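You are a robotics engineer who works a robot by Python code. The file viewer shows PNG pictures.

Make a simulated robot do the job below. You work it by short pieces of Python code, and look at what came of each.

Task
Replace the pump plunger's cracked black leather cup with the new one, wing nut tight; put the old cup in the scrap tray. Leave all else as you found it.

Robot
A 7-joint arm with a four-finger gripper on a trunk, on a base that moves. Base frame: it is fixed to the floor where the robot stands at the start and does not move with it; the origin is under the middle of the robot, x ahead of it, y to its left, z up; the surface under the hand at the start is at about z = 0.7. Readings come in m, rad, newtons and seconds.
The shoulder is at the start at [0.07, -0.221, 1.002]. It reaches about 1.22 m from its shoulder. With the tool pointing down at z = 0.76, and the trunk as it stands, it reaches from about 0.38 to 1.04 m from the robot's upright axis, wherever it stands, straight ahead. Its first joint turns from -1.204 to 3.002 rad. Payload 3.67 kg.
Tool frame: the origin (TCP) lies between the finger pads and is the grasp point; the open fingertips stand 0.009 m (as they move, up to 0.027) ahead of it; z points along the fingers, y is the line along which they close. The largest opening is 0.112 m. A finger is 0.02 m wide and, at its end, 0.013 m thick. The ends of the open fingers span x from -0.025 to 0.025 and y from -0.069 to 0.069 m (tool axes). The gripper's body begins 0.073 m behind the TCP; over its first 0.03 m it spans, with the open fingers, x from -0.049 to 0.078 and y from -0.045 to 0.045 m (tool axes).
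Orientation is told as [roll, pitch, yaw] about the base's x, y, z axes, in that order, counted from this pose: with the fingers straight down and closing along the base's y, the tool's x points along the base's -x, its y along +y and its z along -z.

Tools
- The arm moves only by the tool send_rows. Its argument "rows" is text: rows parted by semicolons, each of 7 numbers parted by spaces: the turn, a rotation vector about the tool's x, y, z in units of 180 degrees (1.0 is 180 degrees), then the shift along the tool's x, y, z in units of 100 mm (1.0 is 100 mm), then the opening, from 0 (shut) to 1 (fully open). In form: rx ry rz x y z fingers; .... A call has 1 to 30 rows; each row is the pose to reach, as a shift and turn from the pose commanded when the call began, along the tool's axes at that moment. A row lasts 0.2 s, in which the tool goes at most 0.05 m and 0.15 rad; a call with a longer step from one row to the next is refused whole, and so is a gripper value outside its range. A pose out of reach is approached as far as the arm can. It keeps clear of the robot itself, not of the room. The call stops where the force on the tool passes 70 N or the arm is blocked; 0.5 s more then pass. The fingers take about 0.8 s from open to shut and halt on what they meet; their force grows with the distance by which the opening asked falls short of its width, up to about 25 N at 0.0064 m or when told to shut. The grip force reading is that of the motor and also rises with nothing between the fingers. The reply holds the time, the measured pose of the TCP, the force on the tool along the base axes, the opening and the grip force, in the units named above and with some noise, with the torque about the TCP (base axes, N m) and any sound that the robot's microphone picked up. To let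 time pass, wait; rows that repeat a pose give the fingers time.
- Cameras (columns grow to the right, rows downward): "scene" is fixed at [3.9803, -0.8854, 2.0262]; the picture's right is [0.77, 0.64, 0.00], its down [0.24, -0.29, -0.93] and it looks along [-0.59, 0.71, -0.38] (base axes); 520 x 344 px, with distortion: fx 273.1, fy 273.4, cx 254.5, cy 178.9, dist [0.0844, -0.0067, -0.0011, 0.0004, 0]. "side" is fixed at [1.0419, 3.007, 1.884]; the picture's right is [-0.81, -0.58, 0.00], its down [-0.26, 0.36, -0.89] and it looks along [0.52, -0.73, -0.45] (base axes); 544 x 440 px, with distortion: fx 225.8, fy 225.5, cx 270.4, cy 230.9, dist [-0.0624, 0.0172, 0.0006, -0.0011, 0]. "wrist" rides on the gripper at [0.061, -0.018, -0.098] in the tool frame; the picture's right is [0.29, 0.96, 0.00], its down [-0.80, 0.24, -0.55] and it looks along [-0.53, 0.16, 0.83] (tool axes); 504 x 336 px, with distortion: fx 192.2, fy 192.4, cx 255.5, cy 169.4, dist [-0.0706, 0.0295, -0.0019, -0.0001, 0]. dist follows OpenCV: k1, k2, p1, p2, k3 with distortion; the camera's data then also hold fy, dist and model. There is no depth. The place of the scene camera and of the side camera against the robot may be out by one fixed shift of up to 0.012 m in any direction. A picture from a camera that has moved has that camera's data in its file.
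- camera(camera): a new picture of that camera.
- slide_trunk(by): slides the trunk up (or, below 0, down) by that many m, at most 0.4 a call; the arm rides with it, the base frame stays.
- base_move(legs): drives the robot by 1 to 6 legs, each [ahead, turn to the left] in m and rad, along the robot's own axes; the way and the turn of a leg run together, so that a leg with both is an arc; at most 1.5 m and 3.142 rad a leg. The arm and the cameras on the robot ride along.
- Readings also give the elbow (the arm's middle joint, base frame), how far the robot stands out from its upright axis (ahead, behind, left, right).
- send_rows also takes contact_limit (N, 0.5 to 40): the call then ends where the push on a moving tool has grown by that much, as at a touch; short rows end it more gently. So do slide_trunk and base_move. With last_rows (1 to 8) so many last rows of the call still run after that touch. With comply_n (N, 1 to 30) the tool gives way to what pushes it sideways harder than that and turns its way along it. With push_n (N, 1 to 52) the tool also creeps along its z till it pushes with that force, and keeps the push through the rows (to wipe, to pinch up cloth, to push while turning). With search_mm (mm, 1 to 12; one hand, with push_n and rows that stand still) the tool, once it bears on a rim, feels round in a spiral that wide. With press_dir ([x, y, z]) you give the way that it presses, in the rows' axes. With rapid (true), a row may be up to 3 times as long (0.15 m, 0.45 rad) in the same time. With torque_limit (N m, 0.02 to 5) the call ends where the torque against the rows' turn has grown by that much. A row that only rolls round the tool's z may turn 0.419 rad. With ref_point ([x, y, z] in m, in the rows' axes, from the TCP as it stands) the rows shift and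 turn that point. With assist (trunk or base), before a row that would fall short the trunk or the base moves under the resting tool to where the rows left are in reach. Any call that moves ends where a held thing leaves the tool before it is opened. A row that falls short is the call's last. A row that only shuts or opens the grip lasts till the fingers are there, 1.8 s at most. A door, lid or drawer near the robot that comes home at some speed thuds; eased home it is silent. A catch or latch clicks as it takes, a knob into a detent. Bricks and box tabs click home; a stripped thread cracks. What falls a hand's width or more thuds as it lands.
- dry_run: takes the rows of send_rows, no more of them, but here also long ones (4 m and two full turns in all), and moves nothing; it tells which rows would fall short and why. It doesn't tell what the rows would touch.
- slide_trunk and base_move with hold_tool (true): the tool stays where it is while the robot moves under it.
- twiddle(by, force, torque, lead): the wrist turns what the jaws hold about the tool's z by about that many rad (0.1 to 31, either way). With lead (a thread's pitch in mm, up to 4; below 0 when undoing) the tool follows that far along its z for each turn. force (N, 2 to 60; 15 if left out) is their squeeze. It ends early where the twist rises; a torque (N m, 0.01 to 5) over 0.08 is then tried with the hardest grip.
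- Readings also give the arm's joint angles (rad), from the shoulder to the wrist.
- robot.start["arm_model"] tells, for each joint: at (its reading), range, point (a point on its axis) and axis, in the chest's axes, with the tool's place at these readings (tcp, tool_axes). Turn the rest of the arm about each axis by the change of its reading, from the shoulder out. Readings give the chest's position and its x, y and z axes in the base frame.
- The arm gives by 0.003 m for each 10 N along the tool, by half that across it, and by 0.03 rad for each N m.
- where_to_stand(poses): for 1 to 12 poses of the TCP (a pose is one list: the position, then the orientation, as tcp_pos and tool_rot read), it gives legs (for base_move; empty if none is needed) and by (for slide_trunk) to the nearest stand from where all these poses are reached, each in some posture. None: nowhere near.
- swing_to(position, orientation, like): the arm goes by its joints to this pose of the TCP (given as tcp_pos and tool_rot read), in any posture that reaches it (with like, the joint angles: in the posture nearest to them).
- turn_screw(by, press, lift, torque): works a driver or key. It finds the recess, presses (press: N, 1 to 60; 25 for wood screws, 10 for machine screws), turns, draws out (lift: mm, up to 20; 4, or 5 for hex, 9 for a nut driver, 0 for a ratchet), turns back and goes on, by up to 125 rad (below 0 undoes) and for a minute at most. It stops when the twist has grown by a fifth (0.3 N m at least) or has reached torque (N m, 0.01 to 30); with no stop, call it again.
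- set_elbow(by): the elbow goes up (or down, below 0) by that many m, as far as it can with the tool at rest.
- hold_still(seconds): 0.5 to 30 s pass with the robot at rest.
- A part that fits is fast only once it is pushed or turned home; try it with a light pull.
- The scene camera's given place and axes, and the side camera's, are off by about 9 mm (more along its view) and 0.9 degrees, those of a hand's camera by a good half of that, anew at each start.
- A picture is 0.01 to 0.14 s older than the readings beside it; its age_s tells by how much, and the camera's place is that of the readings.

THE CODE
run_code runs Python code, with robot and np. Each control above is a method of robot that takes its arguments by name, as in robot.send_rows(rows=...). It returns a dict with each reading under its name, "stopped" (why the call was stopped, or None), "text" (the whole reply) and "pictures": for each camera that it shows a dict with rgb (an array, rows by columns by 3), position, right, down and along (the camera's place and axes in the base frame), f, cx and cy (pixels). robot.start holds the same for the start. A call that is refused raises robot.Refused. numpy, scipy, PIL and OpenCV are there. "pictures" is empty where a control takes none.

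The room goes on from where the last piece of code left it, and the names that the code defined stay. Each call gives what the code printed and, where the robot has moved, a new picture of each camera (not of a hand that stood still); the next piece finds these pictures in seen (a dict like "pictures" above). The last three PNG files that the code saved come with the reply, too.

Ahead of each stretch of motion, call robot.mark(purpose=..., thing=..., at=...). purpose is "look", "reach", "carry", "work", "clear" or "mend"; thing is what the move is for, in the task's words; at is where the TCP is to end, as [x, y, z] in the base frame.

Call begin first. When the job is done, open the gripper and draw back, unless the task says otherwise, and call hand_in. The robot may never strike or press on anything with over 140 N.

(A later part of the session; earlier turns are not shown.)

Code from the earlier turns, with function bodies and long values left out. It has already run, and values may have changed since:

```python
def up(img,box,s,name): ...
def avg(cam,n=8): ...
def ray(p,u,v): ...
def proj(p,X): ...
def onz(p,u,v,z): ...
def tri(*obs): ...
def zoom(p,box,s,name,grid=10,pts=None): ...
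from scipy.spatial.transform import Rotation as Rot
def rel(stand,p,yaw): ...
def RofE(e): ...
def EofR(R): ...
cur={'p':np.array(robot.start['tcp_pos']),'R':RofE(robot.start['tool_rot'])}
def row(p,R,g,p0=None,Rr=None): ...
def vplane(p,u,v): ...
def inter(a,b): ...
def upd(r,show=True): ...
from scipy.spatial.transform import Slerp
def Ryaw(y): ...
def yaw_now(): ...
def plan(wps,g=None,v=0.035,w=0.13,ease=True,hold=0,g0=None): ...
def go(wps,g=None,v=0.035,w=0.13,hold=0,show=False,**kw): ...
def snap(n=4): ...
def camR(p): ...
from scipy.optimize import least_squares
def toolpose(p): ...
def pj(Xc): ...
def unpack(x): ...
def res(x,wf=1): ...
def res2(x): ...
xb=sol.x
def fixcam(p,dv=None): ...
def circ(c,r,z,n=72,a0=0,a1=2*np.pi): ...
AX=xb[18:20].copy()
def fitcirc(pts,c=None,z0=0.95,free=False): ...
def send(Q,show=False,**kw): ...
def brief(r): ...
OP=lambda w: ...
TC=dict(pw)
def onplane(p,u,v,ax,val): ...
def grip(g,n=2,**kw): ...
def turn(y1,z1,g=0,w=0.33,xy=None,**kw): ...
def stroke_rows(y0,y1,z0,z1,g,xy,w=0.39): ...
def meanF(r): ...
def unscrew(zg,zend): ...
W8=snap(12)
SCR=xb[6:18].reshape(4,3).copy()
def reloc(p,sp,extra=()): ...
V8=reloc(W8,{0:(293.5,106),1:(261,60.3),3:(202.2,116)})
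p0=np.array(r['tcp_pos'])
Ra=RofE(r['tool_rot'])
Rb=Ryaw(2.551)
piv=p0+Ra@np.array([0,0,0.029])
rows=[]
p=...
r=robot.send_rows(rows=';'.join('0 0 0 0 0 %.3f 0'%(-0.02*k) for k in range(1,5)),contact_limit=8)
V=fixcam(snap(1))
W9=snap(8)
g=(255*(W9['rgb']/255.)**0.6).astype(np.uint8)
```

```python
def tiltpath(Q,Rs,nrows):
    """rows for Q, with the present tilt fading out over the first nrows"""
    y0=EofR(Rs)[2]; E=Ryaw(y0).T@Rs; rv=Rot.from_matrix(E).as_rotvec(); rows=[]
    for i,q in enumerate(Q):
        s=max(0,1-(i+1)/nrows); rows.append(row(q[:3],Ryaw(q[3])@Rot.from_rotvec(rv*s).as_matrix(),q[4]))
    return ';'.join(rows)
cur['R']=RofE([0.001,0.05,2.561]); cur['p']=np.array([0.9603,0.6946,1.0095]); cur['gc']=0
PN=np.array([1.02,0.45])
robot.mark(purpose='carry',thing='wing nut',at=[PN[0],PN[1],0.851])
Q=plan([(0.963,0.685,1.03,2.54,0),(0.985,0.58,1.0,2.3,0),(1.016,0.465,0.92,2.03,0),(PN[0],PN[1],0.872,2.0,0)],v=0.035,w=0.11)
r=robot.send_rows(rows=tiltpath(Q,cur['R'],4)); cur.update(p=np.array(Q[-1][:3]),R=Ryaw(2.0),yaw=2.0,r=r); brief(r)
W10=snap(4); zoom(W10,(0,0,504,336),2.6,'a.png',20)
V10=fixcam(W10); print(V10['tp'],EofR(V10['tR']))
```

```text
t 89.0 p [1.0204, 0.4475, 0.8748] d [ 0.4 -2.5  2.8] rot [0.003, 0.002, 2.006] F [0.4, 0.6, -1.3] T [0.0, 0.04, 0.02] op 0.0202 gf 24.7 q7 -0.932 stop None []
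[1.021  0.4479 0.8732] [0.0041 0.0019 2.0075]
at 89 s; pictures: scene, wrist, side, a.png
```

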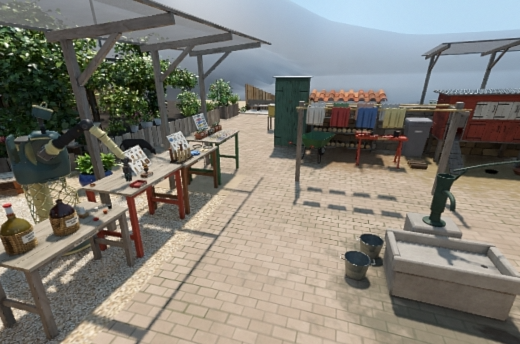

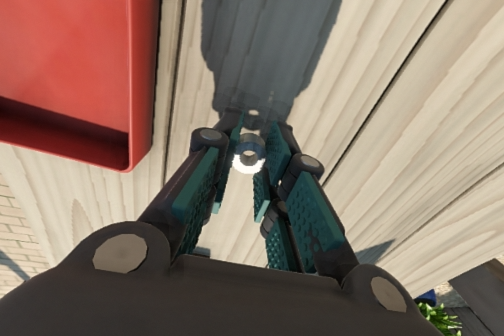

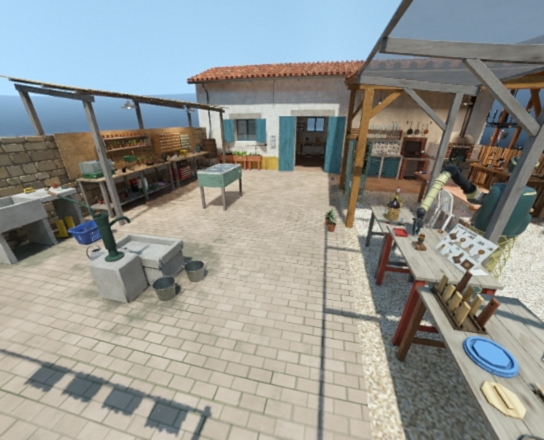

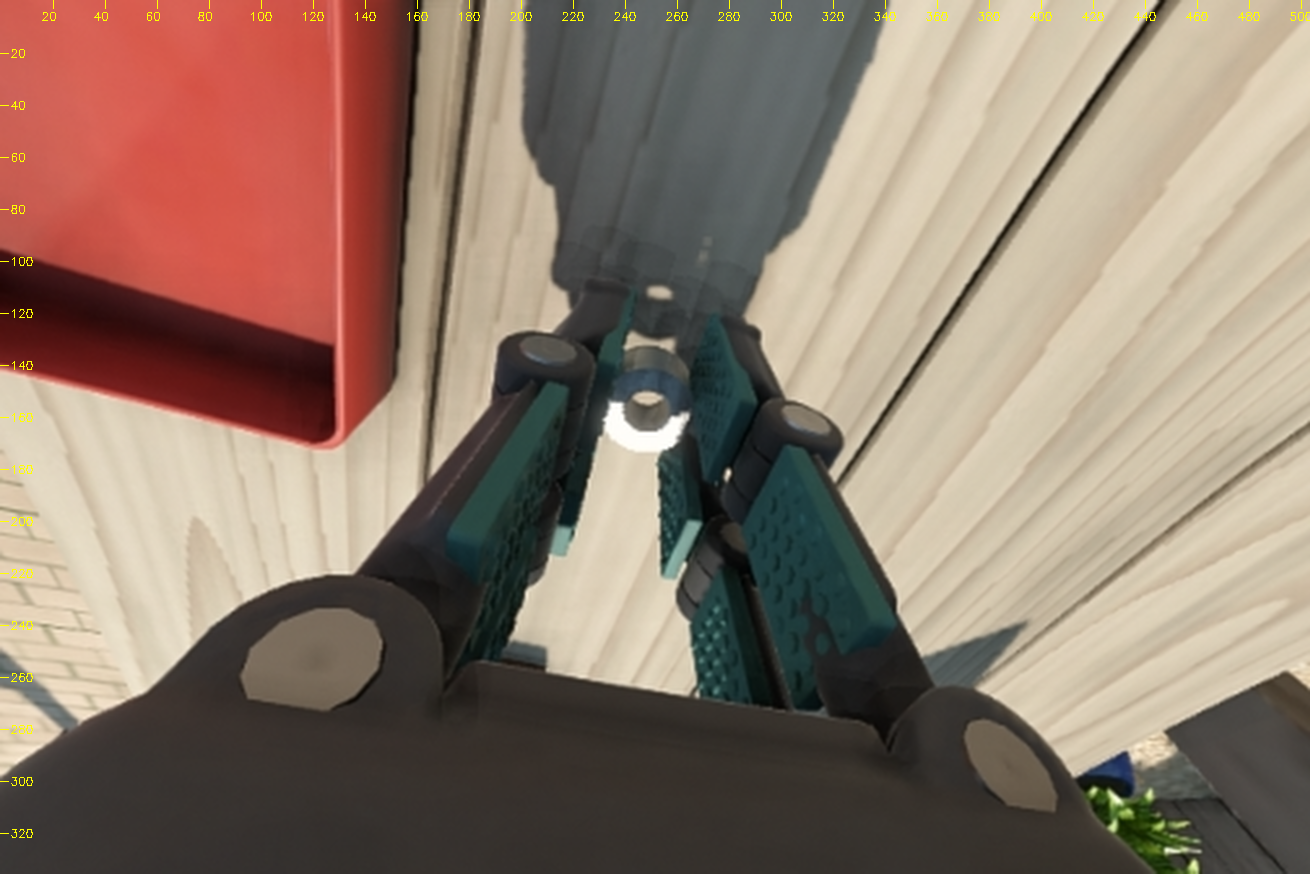

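```python
def send(Q,show=False,**kw):
    r=None
    for i in range(0,len(Q),30):
        part=Q[i:i+30]
        rows=';'.join(row(q[:3],Ryaw(q[3]),float(np.clip(q[4],0,1))) for q in part)
        p0=cur['p'].copy(); y0=cur['yaw']
        r=robot.send_rows(rows=rows,**kw); cur['gc']=part[-1][4]; cur['r']=r
        if r['stopped']:
            pm=np.array(r['tcp_pos']); y=r['tool_rot'][2]
            K=np.array([list(p0)+[y0]]+[list(q[:4]) for q in part]); tt=np.linspace(0,len(K)-1,600)
            L=np.array([np.interp(tt,np.arange(len(K)),K[:,j]) for j in range(4)]).T
            dy=(L[:,3]-y+np.pi)%(2*np.pi)-np.pi
            k=np.argmin(np.linalg.norm(L[:,:3]-pm,axis=1)**2+(0.05*dy)**2)
            if 'line' in r['stopped']: cur['p']=L[k,:3]; cur['yaw']=L[k,3]; cur['R']=Ryaw(L[k,3])
            else: cur['p']=pm; cur['R']=RofE(r['tool_rot']); cur['yaw']=L[k,3]-dy[k]
            break
        cur['p']=np.array(part[-1][:3]); cur['R']=Ryaw(part[-1][3]); cur['yaw']=part[-1][3]
    if show: print(r['text'])
    else: brief(r)
    return r
def sync(V,gp=0.8,gr=0.4):
    r=cur['r']; pm=(np.array(r['tcp_pos'])+V['tp'])/2; cur['p']=cur['p']+gp*(pm-cur['p'])
    Rm=Rot.from_matrix([RofE(r['tool_rot']),V['tR']]).mean().as_matrix()
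    cur['R']=cur['R']@Rot.from_rotvec(gr*Rot.from_matrix(cur['R'].T@Rm).as_rotvec()).as_matrix()
sync(V10,0.9,0.7)
r=go([(PN[0],PN[1],0.843,2.0,0)],v=0.004,contact_limit=4)
print(fixcam(snap(1))['tp'],cur['p'])
```

```text
t 91.3 p [1.0186, 0.4517, 0.8468] d [-1.5  1.9  0.2] rot [0.004, 0.002, 1.998] F [-2.0, -0.7, 0.7] T [0.02, 0.01, 0.02] op 0.0202 gf 24.5 q7 -0.922 stop stopped in row 9: the force on the tool changed by as much as was asked; the commanded pose now lies on the row's line, as far along as the tool got []
[1.0195 0.4507 0.8461] [1.0201 0.4498 0.8466]
at 91 s; pictures: scene, wrist, side
```

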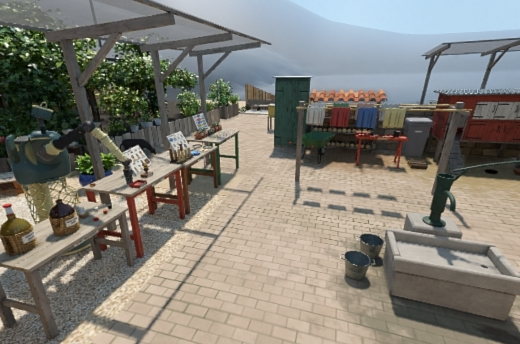

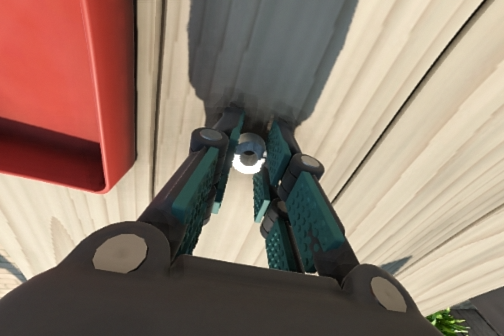

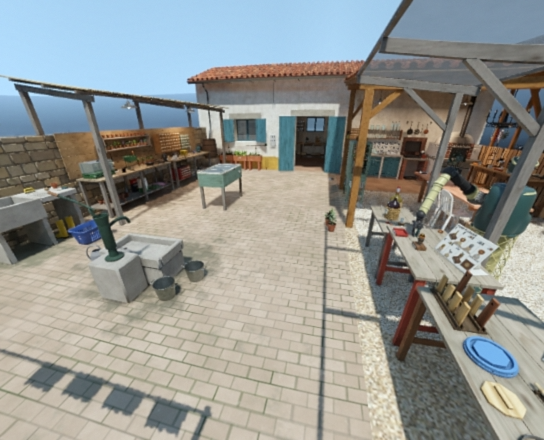

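```python
ZNT=cur['p'][2]
robot.mark(purpose='clear',thing='wing nut',at=[PN[0],PN[1],0.89])
grip(OP(0.06),1)
YR=1.6
go([(PN[0],PN[1],0.885,2.0)],v=0.02)
W11=snap(3); zoom(W11,(190,70,320,200),7,'a.png',10)
robot.mark(purpose='reach',thing='brass follower',at=[AX[0],AX[1],0.974])
go([(1.005,0.51,0.96,1.85),(0.975,0.62,1.02,1.65)],v=0.04)
W12=snap(6); V12=fixcam(W12); zoom(W12,(170,90,330,260),6,'b.png',10)
print(V12['tp'])
```

```text
t 92.0 p [1.019, 0.4516, 0.8464] d [-1.1  1.8 -0.2] rot [0.006, 0.0, 1.998] F [-0.4, 0.5, 0.2] T [0.0, -0.02, -0.05] op 0.0603 gf 0.0 q7 -0.923 stop None ['mean force: [-0.35, -0.05, 0.3]']
t 92.9 p [1.0185, 0.4502, 0.8866] d [-1.5  0.2  1.6] rot [0.006, 0.0, 1.998] F [0.0, 0.5, 0.1] T [0.02, -0.02, 0.01] op 0.0603 gf 0.0 q7 -0.922 stop None []
t 94.8 p [0.9753, 0.6225, 1.0192] d [ 0.3  2.5 -0.8] rot [-0.003, -0.001, 1.648] F [0.6, 0.2, -0.1] T [-0.04, 0.0, 0.01] op 0.0603 gf 0.2 q7 -0.562 stop None []
[0.9762 0.6226 1.018 ]
at 95 s; pictures: scene, wrist, side, a.png, b.png
```

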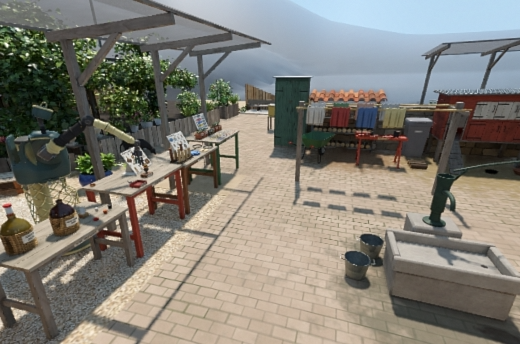

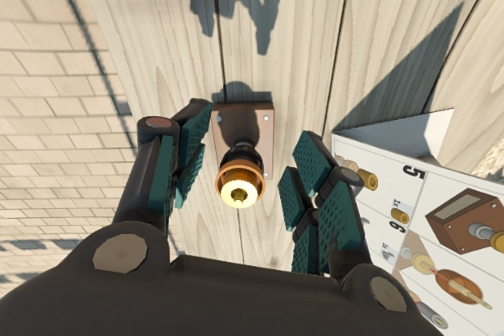

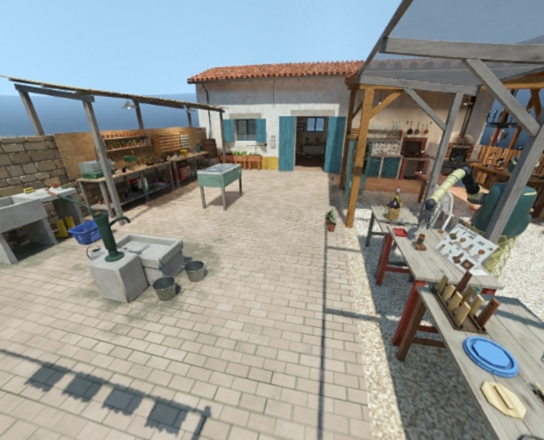

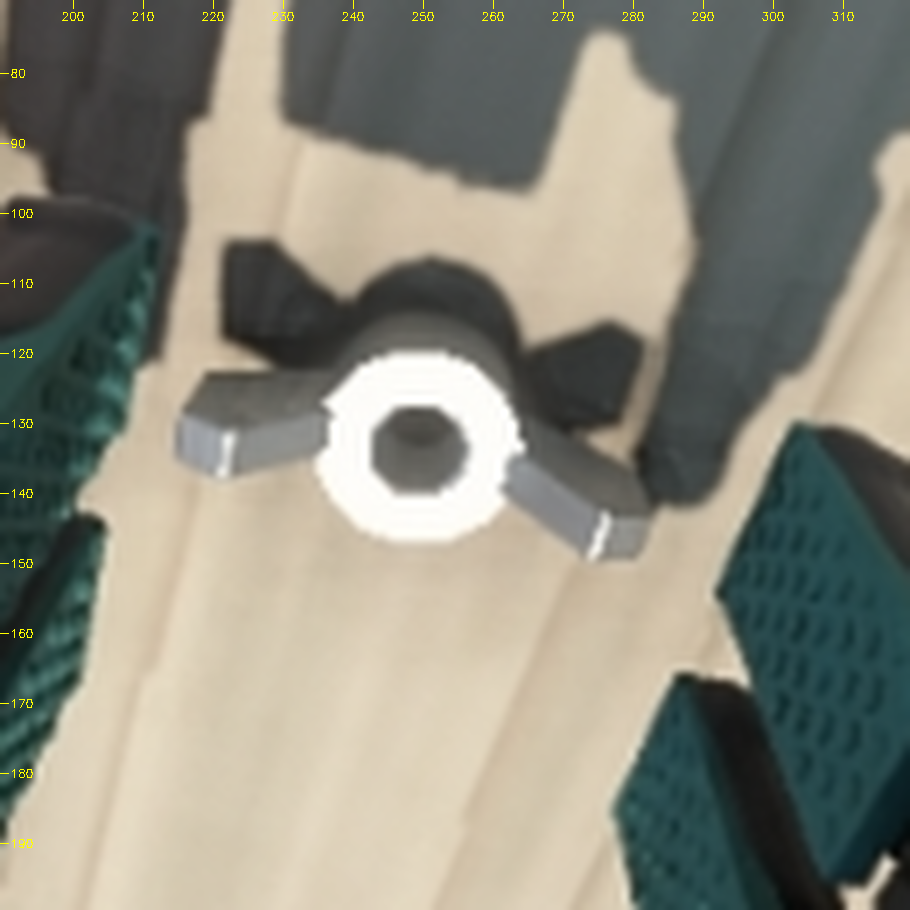

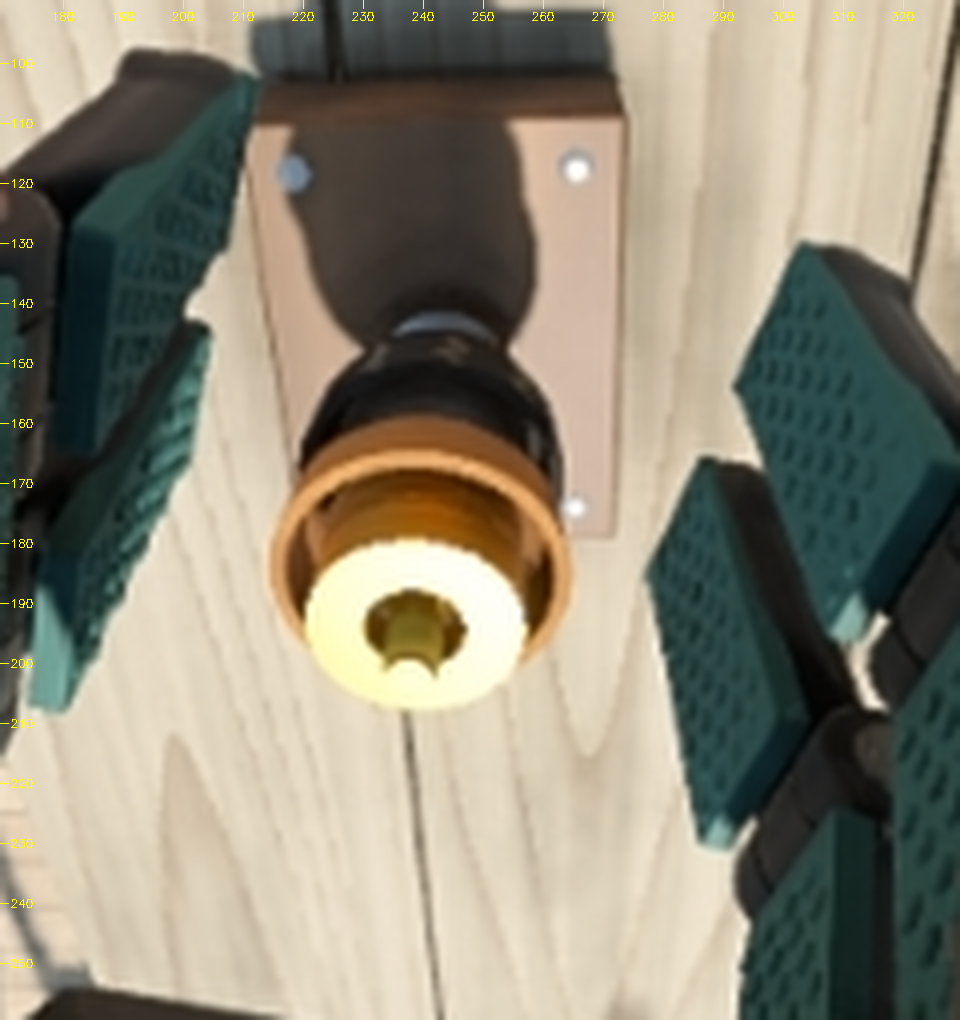

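```python
V12=reloc(W12,{0:(265.5,117.4),1:(218.3,118.4),2:(265.2,174.2)})
print(V12['tp'],EofR(V12['tR']))
def z_for_r(V,u,v,r,near=True,c=None):
    c=AX if c is None else c
    o,d=ray(V,u,v); a=d[:2]@d[:2]; b=2*(o[:2]-c)@d[:2]; cc=(o[:2]-c)@(o[:2]-c)-r*r; D=b*b-4*a*cc
    t=(-b+(-1 if near else 1)*np.sqrt(max(D,0)))/(2*a); return round(float(o[2]+t*d[2]),4)
print('foll top',z_for_r(V12,239,179.3,0.0196),z_for_r(V12,238,208,0.0196,False))
print('cup rim',z_for_r(V12,240,164.3,0.029),z_for_r(V12,240,167.5,0.0255))
print('cup bottom',[z_for_r(V12,240.5,159,r) for r in (0.029,0.027,0.025,0.023)])
print('stud top',z_for_r(V12,237.8,199.5,0.0038),z_for_r(V12,237.8,203,0))
print('black bottom',[z_for_r(V12,243,144.7,r) for r in (0.029,0.027,0.025,0.023,0.021)])
print('hole',np.linalg.norm(onz(V12,230.2,194,0.958)-onz(V12,247.2,194.5,0.958)),'stud',np.linalg.norm(onz(V12,233,199,0.966)-onz(V12,242.8,199,0.966)))
print('foll',np.linalg.norm(onz(V12,220.5,193.5,0.958)-onz(V12,257.3,194.5,0.958)),(onz(V12,220.5,193.5,0.958)+onz(V12,257.3,194.5,0.958))/2)
pts=np.vstack([proj(V12,circ(AX,0.0196,0.9585,24)),proj(V12,circ(AX,0.029,0.9445,36)),proj(V12,circ(AX,0.028,0.90,36))])
g=(255*(W12['rgb']/255.)**0.55).astype(np.uint8)
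zoom(g,(205,130,275,215),13,'a.png',5,pts=pts)
V11=fixcam(W11); print('nut',onz(V11,249.5,133.8,0.8335),onz(V11,222,134.5,0.848),onz(V11,275.3,146,0.848))
```

```text
reloc [-0.0002  0.0009  0.0003 -0.0013 -0.0005  0.0005] [-0.06  0.1  -0.01 -0.11  0.1   0.01]
[0.9749 0.6221 1.0185] [-0.0037  0.0044  1.649 ]
foll top 0.9586 0.9598
cup rim 0.9451 0.9458
cup bottom [0.9342, 0.9308, 0.9274, 0.9239]
stud top 0.9713 0.9724
black bottom [0.8989, 0.8948, 0.8908, 0.8867, 0.8827]
hole 0.018239335741913738 stud 0.010180322918801466
foll 0.03946729296878644 [0.9608 0.694  0.958 ]
nut [1.019  0.4495 0.8335] [1.0378 0.4584 0.848 ] [1.0015 0.4392 0.848 ]
at 95 s; pictures: a.png
```

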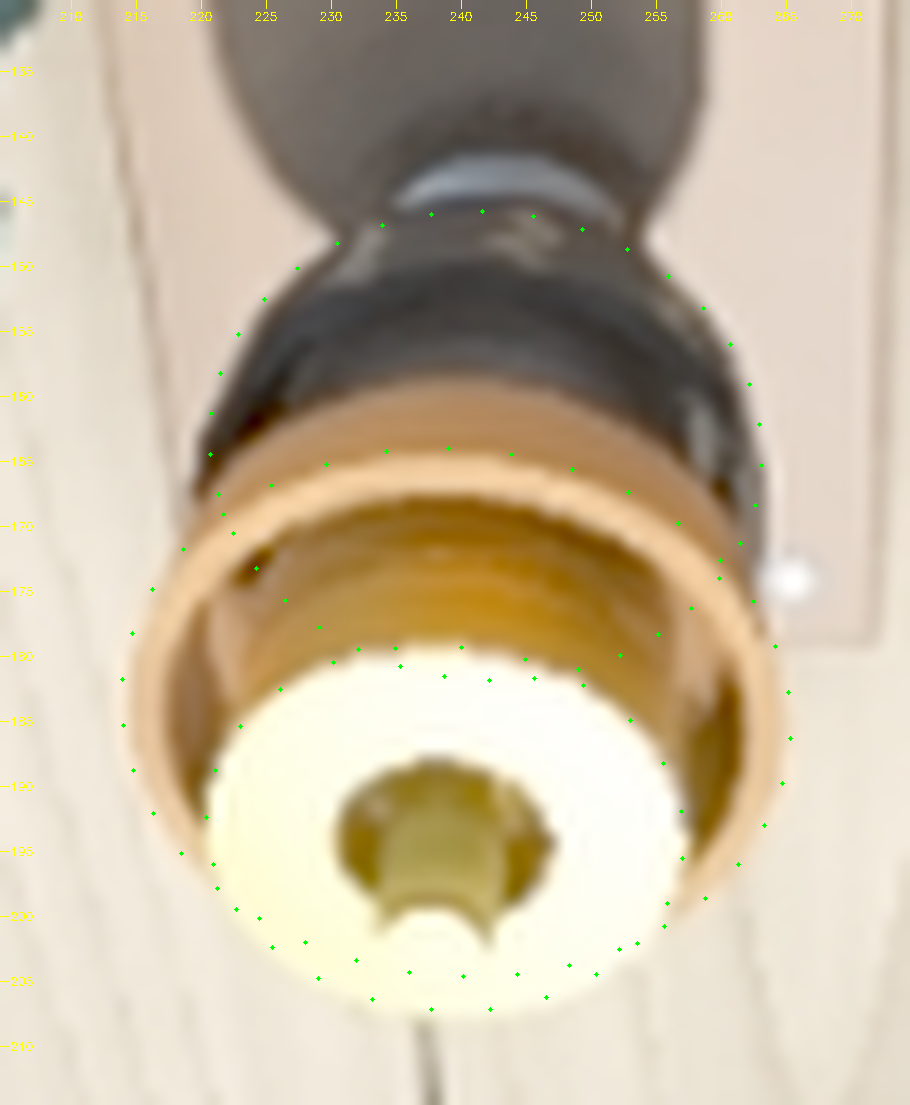

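```python
sync(V12,0.9,0.4)
go([(0.9625,0.686,1.012,1.605),(AX[0],AX[1],0.992,YR,OP(0.056))],v=0.025)
W=snap(3);V=fixcam(W); sync(V,0.5,0.3)
r=go([(AX[0],AX[1],0.975,YR,OP(0.052))],v=0.005,contact_limit=5)
W13=snap(4);V13=fixcam(W13); print(V13['tp'],EofR(V13['tR']))
zoom(W13,(180,70,320,220),7,'a.png',10,pts=np.vstack([proj(V13,circ(AX,0.0196,0.959,24)),proj(V13,circ(AX,0.029,0.945,36))]))
```

```text
t 96.2 p [0.961, 0.6914, 0.9914] d [-0.1 -2.2 -0.6] rot [0.008, 0.002, 1.599] F [0.4, -0.2, -0.5] T [0.02, 0.01, -0.01] op 0.056 gf 0.0 q7 -0.487 stop None []
t 97.9 p [0.9603, 0.6939, 0.977] d [-0.8  0.3  2. ] rot [0.005, -0.002, 1.599] F [0.3, 0.7, -0.6] T [-0.02, -0.03, 0.01] op 0.0527 gf 0.2 q7 -0.485 stop None []
[0.9618 0.6937 0.9747] [ 0.0034 -0.002   1.5973]
at 98 s; pictures: scene, wrist, side, a.png
```

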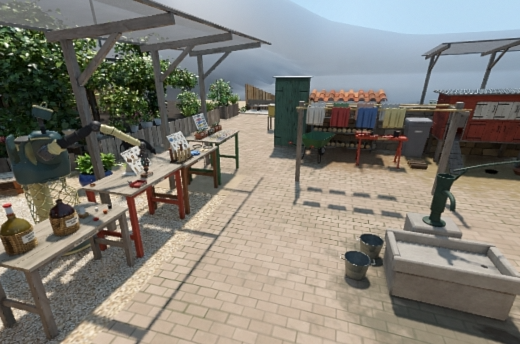

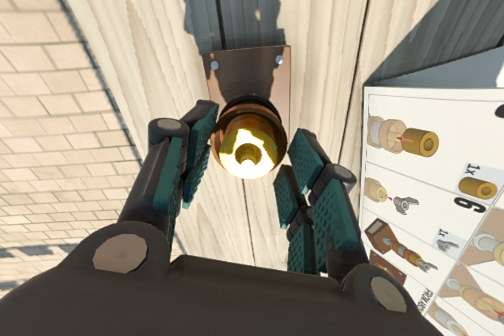

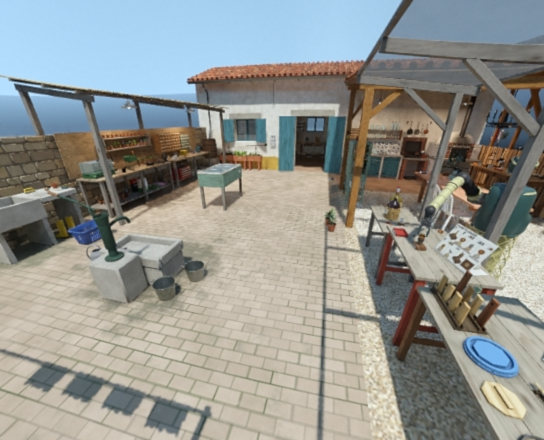

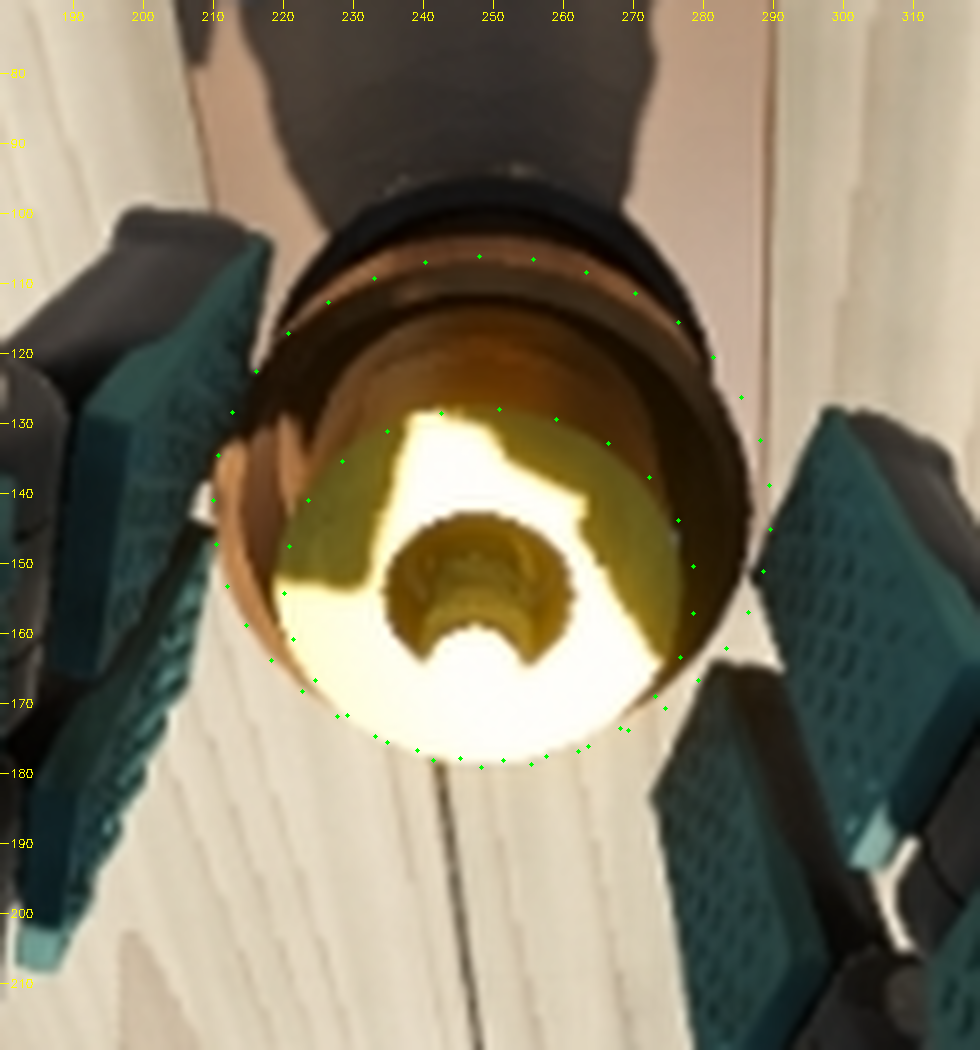

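```python
print(onplane(TC,248,153.7,2,0.0165))
grip(0,2)
WF=snap(4)
PF=np.array([0.925,0.44])
robot.mark(purpose='carry',thing='brass follower',at=[PF[0],PF[1],0.865])
r=go([(AX[0],AX[1],1.03,YR,0)],v=0.005,contact_limit=8)
W14=snap(4);V14=fixcam(W14); print(V14['tp'],EofR(V14['tR']))
zoom(WF,(180,70,320,220),6,'a.png',10); zoom(W14,(180,70,320,220),6,'b.png',10)
```

```text
[ 0.0009 -0.0007  0.0165]
t 99.2 p [0.9609, 0.6919, 0.9778] d [-0.2 -1.7  2.8] rot [0.004, -0.006, 1.598] F [0.2, 1.8, 3.6] T [0.04, -0.08, -0.04] op 0.0368 gf 25.1 q7 -0.485 stop None ['mean force: [-0.34, -0.37, 0.92]']
t 102.9 p [0.9595, 0.6959, 1.0312] d [-1.6  2.3  1.2] rot [0.004, -0.003, 1.597] F [-0.2, 0.0, -2.7] T [0.03, 0.03, 0.01] op 0.0368 gf 25.1 q7 -0.482 stop None []
[0.9612 0.6959 1.0303] [ 0.002  -0.0014  1.5978]
at 103 s; pictures: scene, wrist, side, a.png, b.png
```

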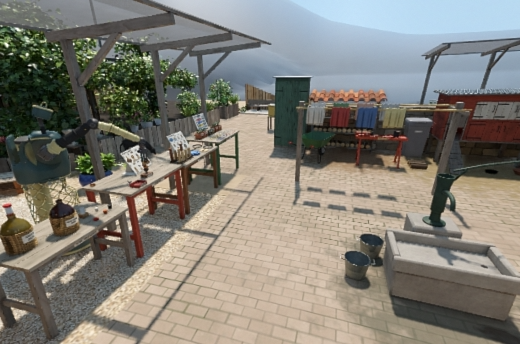

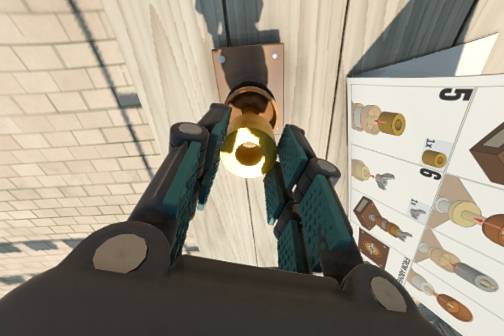

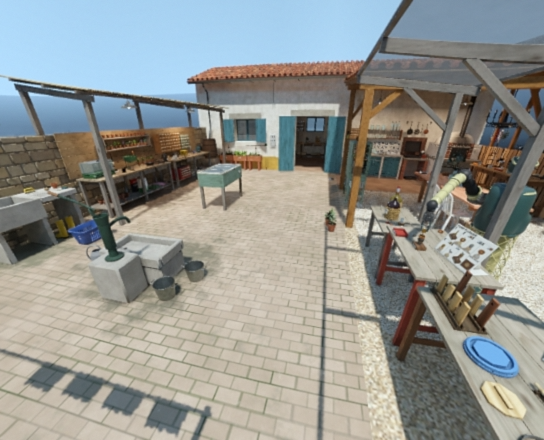

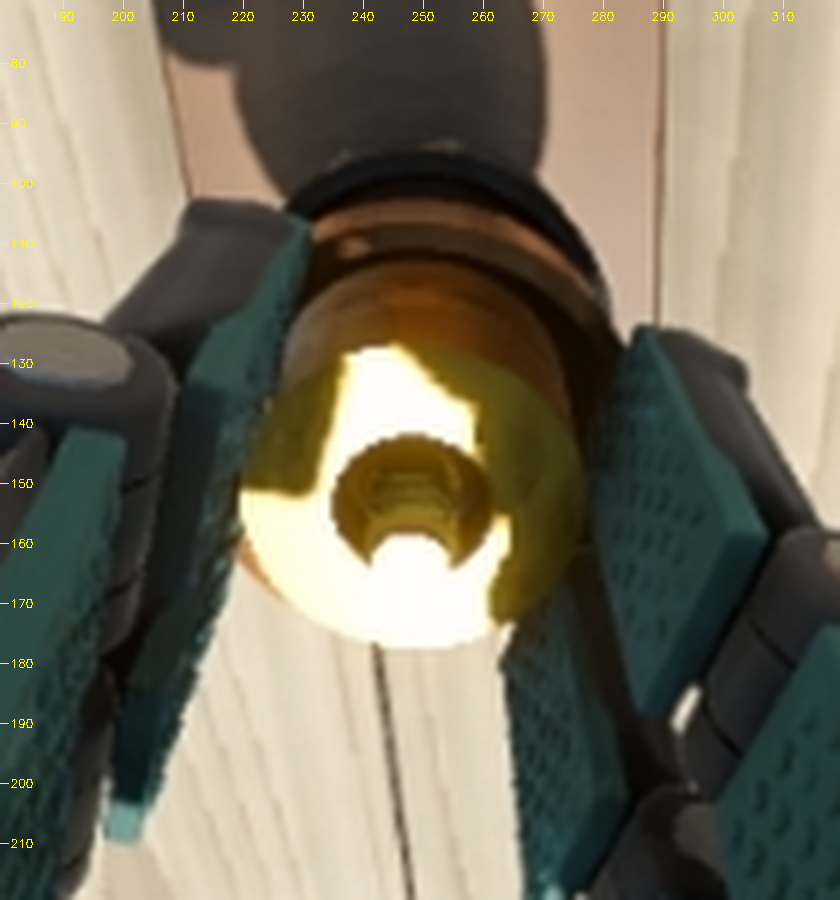

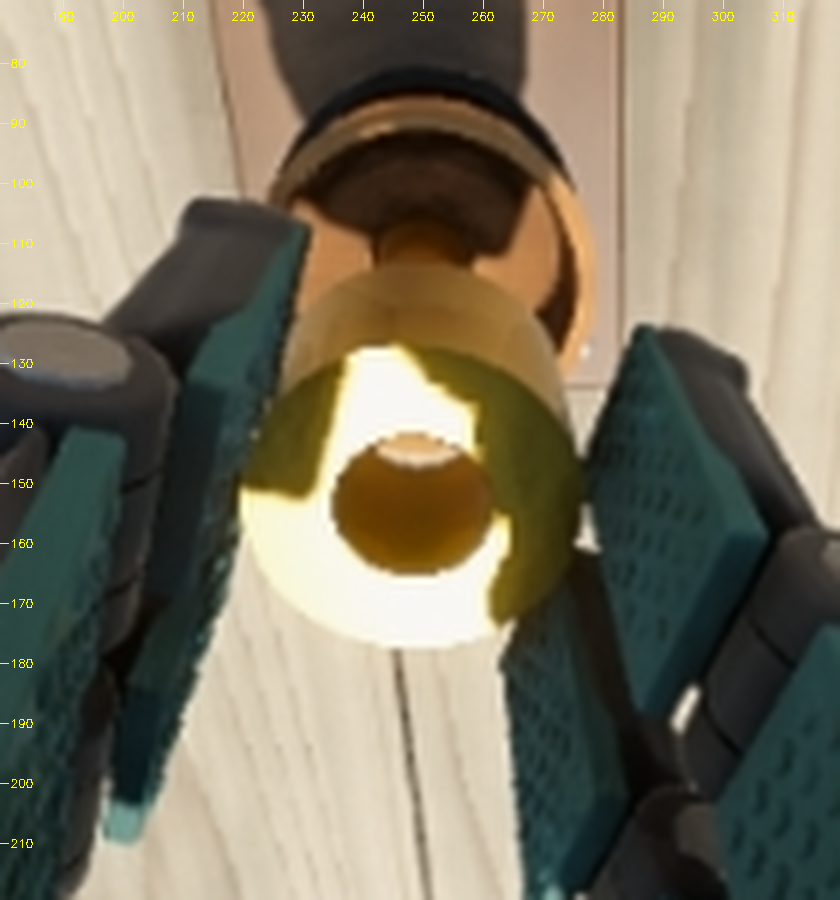

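```python
def zt_for_r(u,v,r,near=True,c=(0,0)): return z_for_r(TC,u,v,r,near,np.array(c))
zt=zt_for_r(249,127.3,0.0197,True,(0.001,-0.0005)); zb=zt_for_r(249,113.3,0.0197,True,(0.001,-0.0005)); print(zt,zt_for_r(248,177.5,0.0197,False,(0.001,-0.0005)),zb)
ZT=0.819
sync(V14,0.6,0.3)
go([(0.955,0.655,1.04,YR),(0.935,0.52,0.98,YR),(PF[0],PF[1],ZT+zb+0.014,YR)],v=0.038)
V=fixcam(snap(1)); sync(V,0.6,0.3)
r=go([(PF[0],PF[1],ZT+zb-0.006,YR)],v=0.004,contact_limit=4)
ZFT=cur['p'][2]; print(ZFT,fixcam(snap(1))['tp'])
```

```text
0.0135 0.0164 0.0406
t 105.3 p [0.9248, 0.4426, 0.8739] d [-0.2  2.6  0.3] rot [-0.004, 0.0, 1.597] F [0.4, -0.4, -2.7] T [0.05, 0.0, 0.0] op 0.0368 gf 24.6 q7 -0.55 stop None []
t 106.8 p [0.9227, 0.4402, 0.8645] d [-2.6 -0.2  0.1] rot [-0.005, 0.0, 1.597] F [-0.4, -1.0, -1.3] T [0.03, 0.0, 0.0] op 0.0368 gf 24.8 q7 -0.548 stop stopped in row 5: the force on the tool changed by as much as was asked; the commanded pose now lies on the row's line, as far along as the tool got []
0.8644269395765294 [0.9245 0.4376 0.8632]
at 107 s; pictures: scene, wrist, side
```

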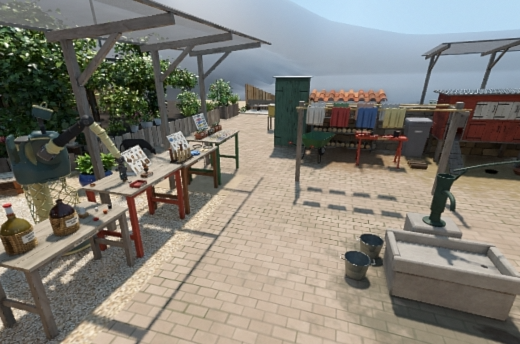

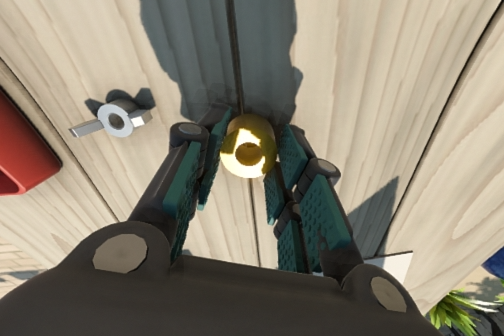

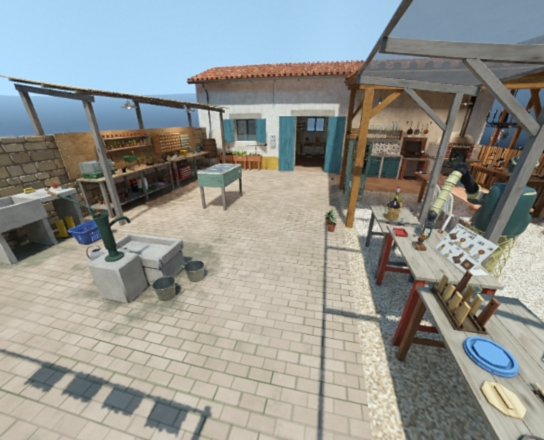

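```python
robot.mark(purpose='clear',thing='brass follower',at=[PF[0],PF[1],0.9])
PFc=cur['p'].copy()
grip(OP(0.054),1)
robot.mark(purpose='reach',thing='upper leather cup',at=[AX[0],AX[1],0.954])
go([(PFc[0],PFc[1]+0.002,0.9,YR,OP(0.06)),(0.937,0.52,0.98,YR,OP(0.076)),(0.956,0.66,1.02,YR,OP(0.076)),(AX[0],AX[1],0.995,YR,OP(0.076))],v=0.038)
W15=snap(6);V15=fixcam(W15); print(V15['tp'],EofR(V15['tR']),proj(V15,SCR))
zoom(W15,(190,45,310,185),8,'a.png',5,pts=np.vstack([proj(V15,circ(AX,0.029,0.945,36))]))
```

```text
t 107.3 p [0.9232, 0.4402, 0.8642] d [-2.1 -0.2 -0.2] rot [-0.004, 0.0, 1.597] F [0.5, -0.6, -0.3] T [-0.02, 0.0, 0.0] op 0.0545 gf 0.0 q7 -0.548 stop None ['mean force: [-0.2, 0.09, -0.47]']
t 109.8 p [0.9618, 0.6921, 0.9942] d [ 0.7 -1.5 -0.8] rot [-0.004, 0.0, 1.597] F [-0.1, 0.3, -0.7] T [0.0, -0.04, 0.0] op 0.0751 gf 0.0 q7 -0.475 stop None []
[0.9633 0.6911 0.994 ] [-0.0018  0.0039  1.5981] [[278.8905  62.4385]
 [219.4823  66.8524]
 [279.8602 141.7319]
 [231.5956 145.0994]]
at 110 s; pictures: scene, wrist, side, a.png
```

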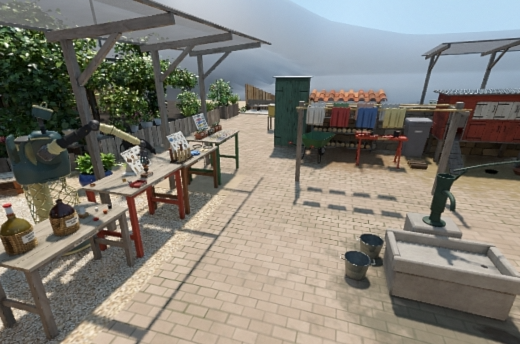

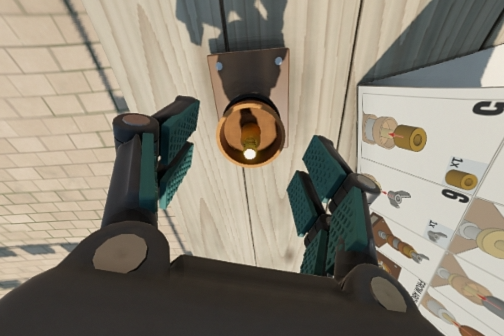

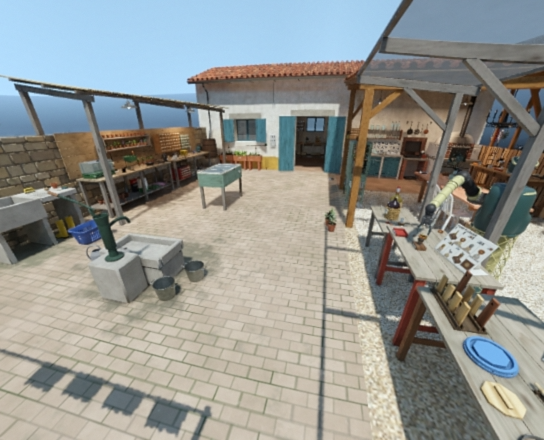

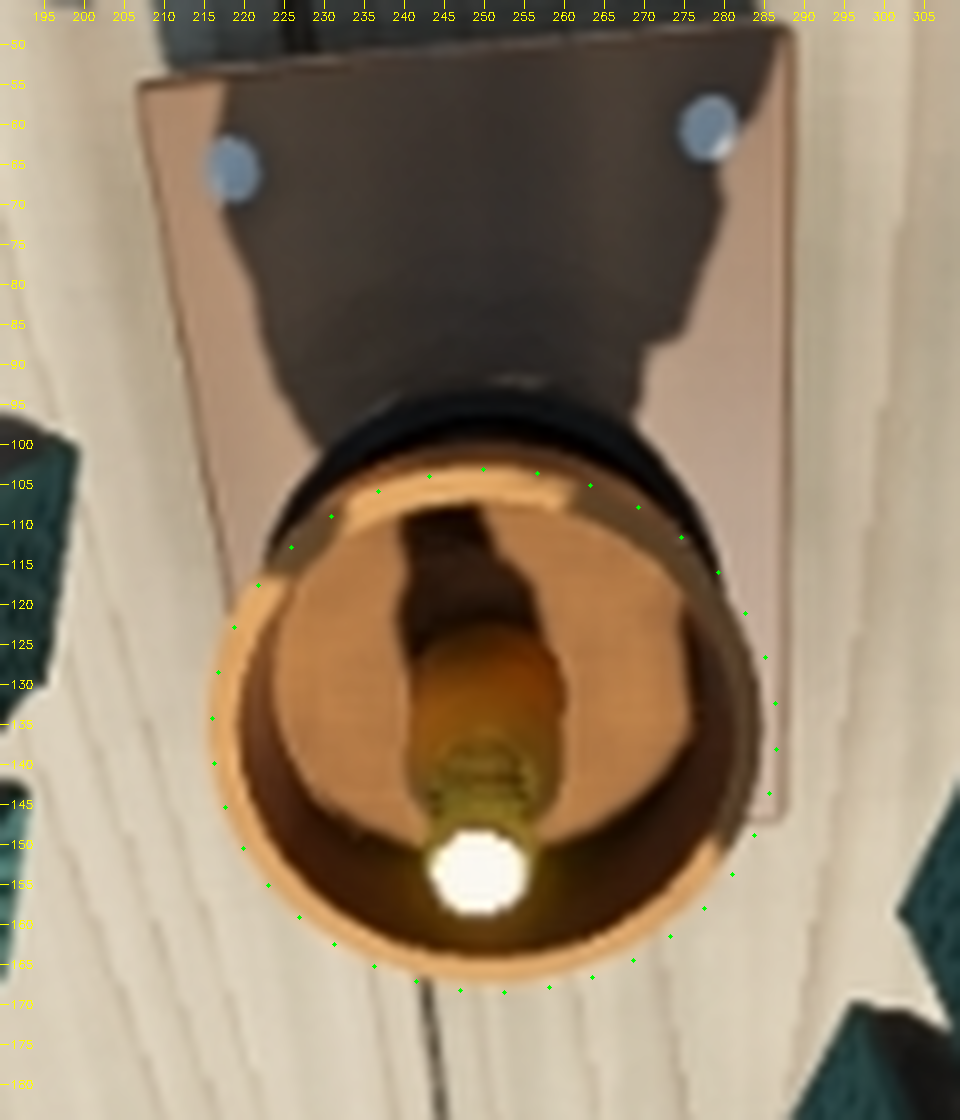

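```python
ST=np.r_[AX,0.9724]
V15=reloc(W15,{0:(278.2,60.5),1:(218.7,65.7)},[(ST,(249.3,153.5))]); print(V15['tp'],EofR(V15['tR']))
sync(V15,0.7,0.3)
r=go([(AX[0],AX[1],0.9545,YR,OP(0.072))],v=0.012,contact_limit=5)
grip(OP(0.045),2)
WC=snap(4); print(fixcam(WC)['tp'])
PC=np.array([0.905,0.535])
robot.mark(purpose='carry',thing='upper leather cup',at=[PC[0],PC[1],0.847])
r=go([(AX[0],AX[1],1.015,YR)],v=0.005,contact_limit=8)
W16=snap(4);V16=fixcam(W16); print(V16['tp'],EofR(V16['tR']))
zoom(WC,(180,70,320,220),6,'a.png',10); zoom(W16,(180,70,320,220),6,'b.png',10)
```

```text
reloc [ 0.0013 -0.0019 -0.0032 -0.0014  0.001   0.    ] [-0.01  0.29 -0.09 -0.26  0.07 -0.01]
[0.9619 0.6921 0.9941] [-0.0037  0.0027  1.595 ]
t 112.0 p [0.9607, 0.6917, 0.9553] d [-0.4 -1.9  0.8] rot [-0.004, -0.001, 1.597] F [-0.2, -0.2, 0.2] T [0.01, 0.01, 0.01] op 0.0725 gf 0.0 q7 -0.473 stop None []
t 112.8 p [0.9596, 0.6932, 0.9567] d [-1.5 -0.4  2.2] rot [-0.001, -0.002, 1.599] F [0.5, -0.4, 1.6] T [-0.01, 0.04, 0.0] op 0.0544 gf 21.6 q7 -0.473 stop None ['mean force: [0.36, 0.17, 1.59]']
[0.9617 0.6928 0.9557]
t 116.1 p [0.9589, 0.6944, 1.0158] d [-2.2  0.8  0.8] rot [-0.001, 0.0, 1.599] F [-0.6, 0.9, 0.1] T [-0.03, 0.02, -0.02] op 0.0544 gf 22.1 q7 -0.471 stop None []
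[0.9592 0.6932 1.0144] [-0.0021 -0.0004  1.5973]
at 116 s; pictures: scene, wrist, side, a.png, b.png
```

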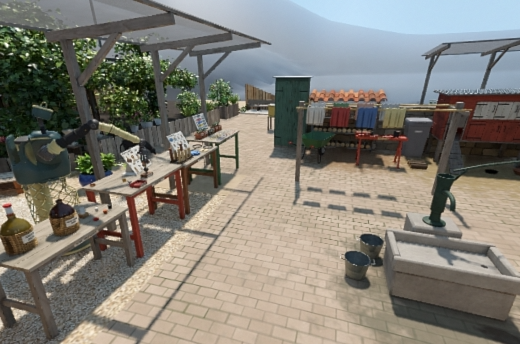

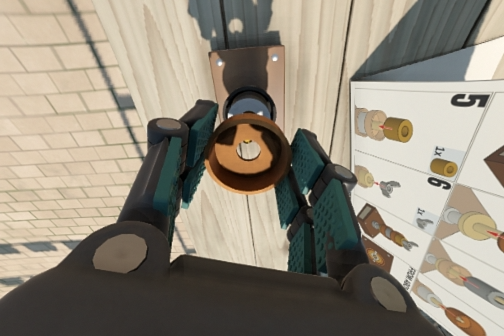

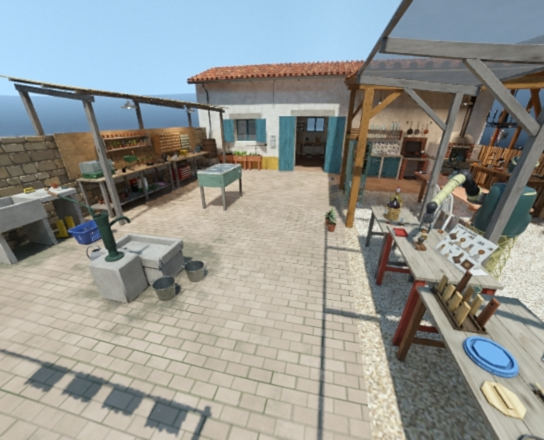

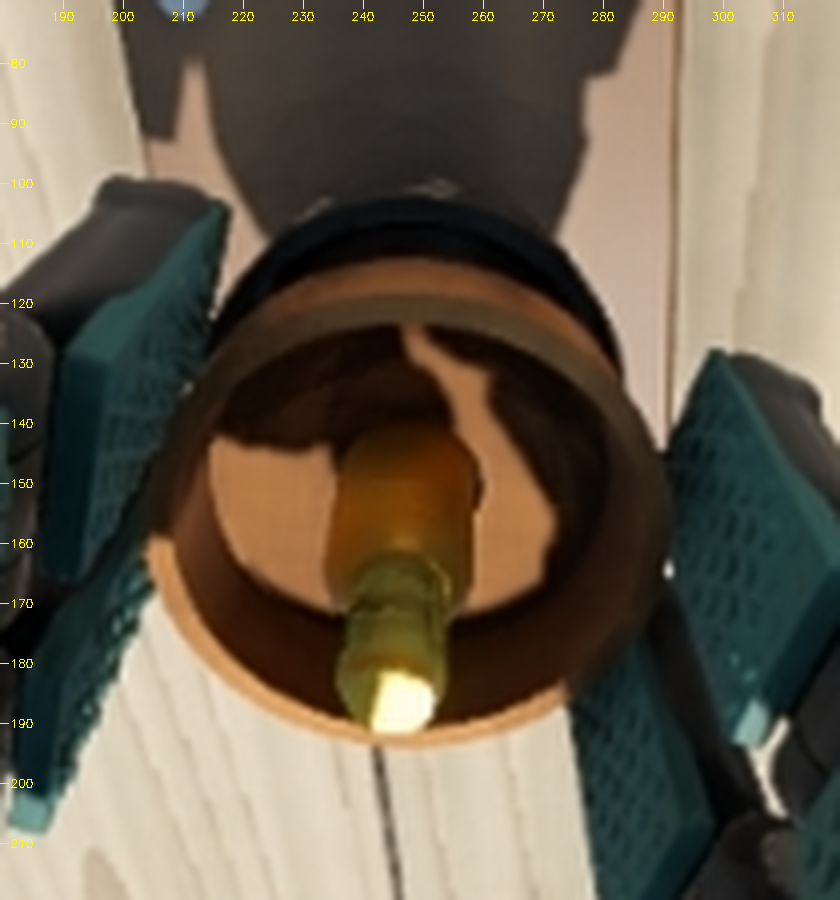

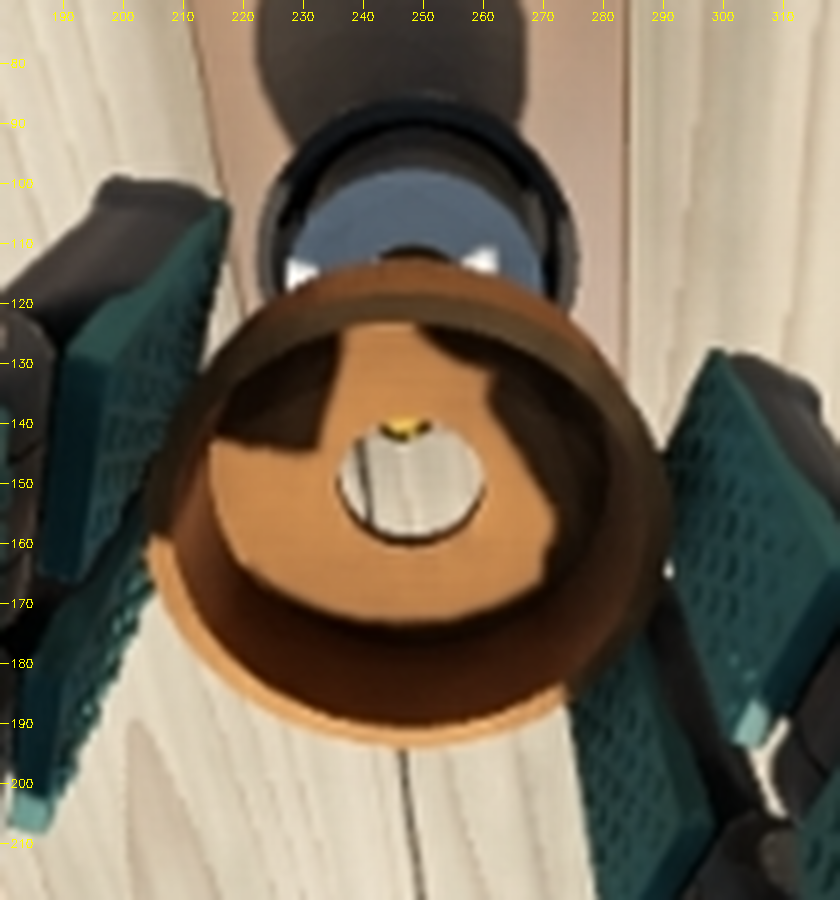

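```python
sync(V16,0.6,0.3)
go([(0.952,0.665,1.02,YR),(0.918,0.575,0.95,YR),(PC[0],PC[1],0.86,YR)],v=0.036)
V=fixcam(snap(1)); sync(V,0.6,0.3)
r=go([(PC[0],PC[1],0.841,YR)],v=0.004,contact_limit=4)
PCc=cur['p'].copy(); W=snap(2); print(PCc,fixcam(W)['tp']); zoom(W,(180,70,320,220),5,'b.png',10)
if r['stopped']:
    robot.mark(purpose='clear',thing='upper leather cup',at=[PC[0],PC[1],0.89])
    grip(OP(0.072),1)
    robot.mark(purpose='reach',thing='grey spacer',at=[AX[0],AX[1],0.935])
    go([(PCc[0],PCc[1]+0.002,0.885,YR,OP(0.072)),(0.92,0.58,0.97,YR,OP(0.066)),(0.953,0.668,1.015,YR,OP(0.062)),(AX[0],AX[1],0.99,YR,OP(0.06))],v=0.036)
    W17=snap(6);V17=fixcam(W17); print(V17['tp'],EofR(V17['tR']),proj(V17,SCR))
    zoom(W17,(190,45,310,185),8,'a.png',5,pts=np.vstack([proj(V17,circ(AX,0.0205,0.927,36))]))
```

```text
t 118.2 p [0.9038, 0.5358, 0.8595] d [-1.2  0.8 -0.5] rot [-0.003, 0.0, 1.599] F [-0.1, 0.1, -0.3] T [-0.02, -0.01, -0.03] op 0.0544 gf 21.7 q7 -0.483 stop None []
t 119.8 p [0.9023, 0.5355, 0.8481] d [-2.4  0.4 -0.1] rot [-0.001, 0.0, 1.599] F [0.6, 1.1, 1.8] T [0.0, 0.04, -0.01] op 0.0544 gf 22.0 q7 -0.482 stop stopped in row 5: the force on the tool changed by as much as was asked; the commanded pose now lies on the row's line, as far along as the tool got []
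[0.9047 0.5351 0.8482] [0.9041 0.5351 0.8463]
t 120.3 p [0.9025, 0.5355, 0.8476] d [-2.2  0.4 -0.6] rot [-0.001, 0.0, 1.599] F [-0.4, -0.1, -0.3] T [0.02, -0.02, -0.03] op 0.0725 gf 0.1 q7 -0.483 stop None ['mean force: [0.18, 0.02, 0.69]']
t 122.6 p [0.9599, 0.6901, 0.9904] d [-1.2 -3.5  0.4] rot [0.0, 0.0, 1.597] F [0.1, 0.0, -0.8] T [0.03, -0.03, 0.0] op 0.0609 gf 0.0 q7 -0.471 stop None []
[0.9609 0.6904 0.9886] [0.002  0.0005 1.5971] [[276.755   62.1202]
 [215.9143  66.7783]
 [278.1962 142.9164]
 [229.071  146.437 ]]
at 123 s; pictures: scene, wrist, side, b.png, a.png
```

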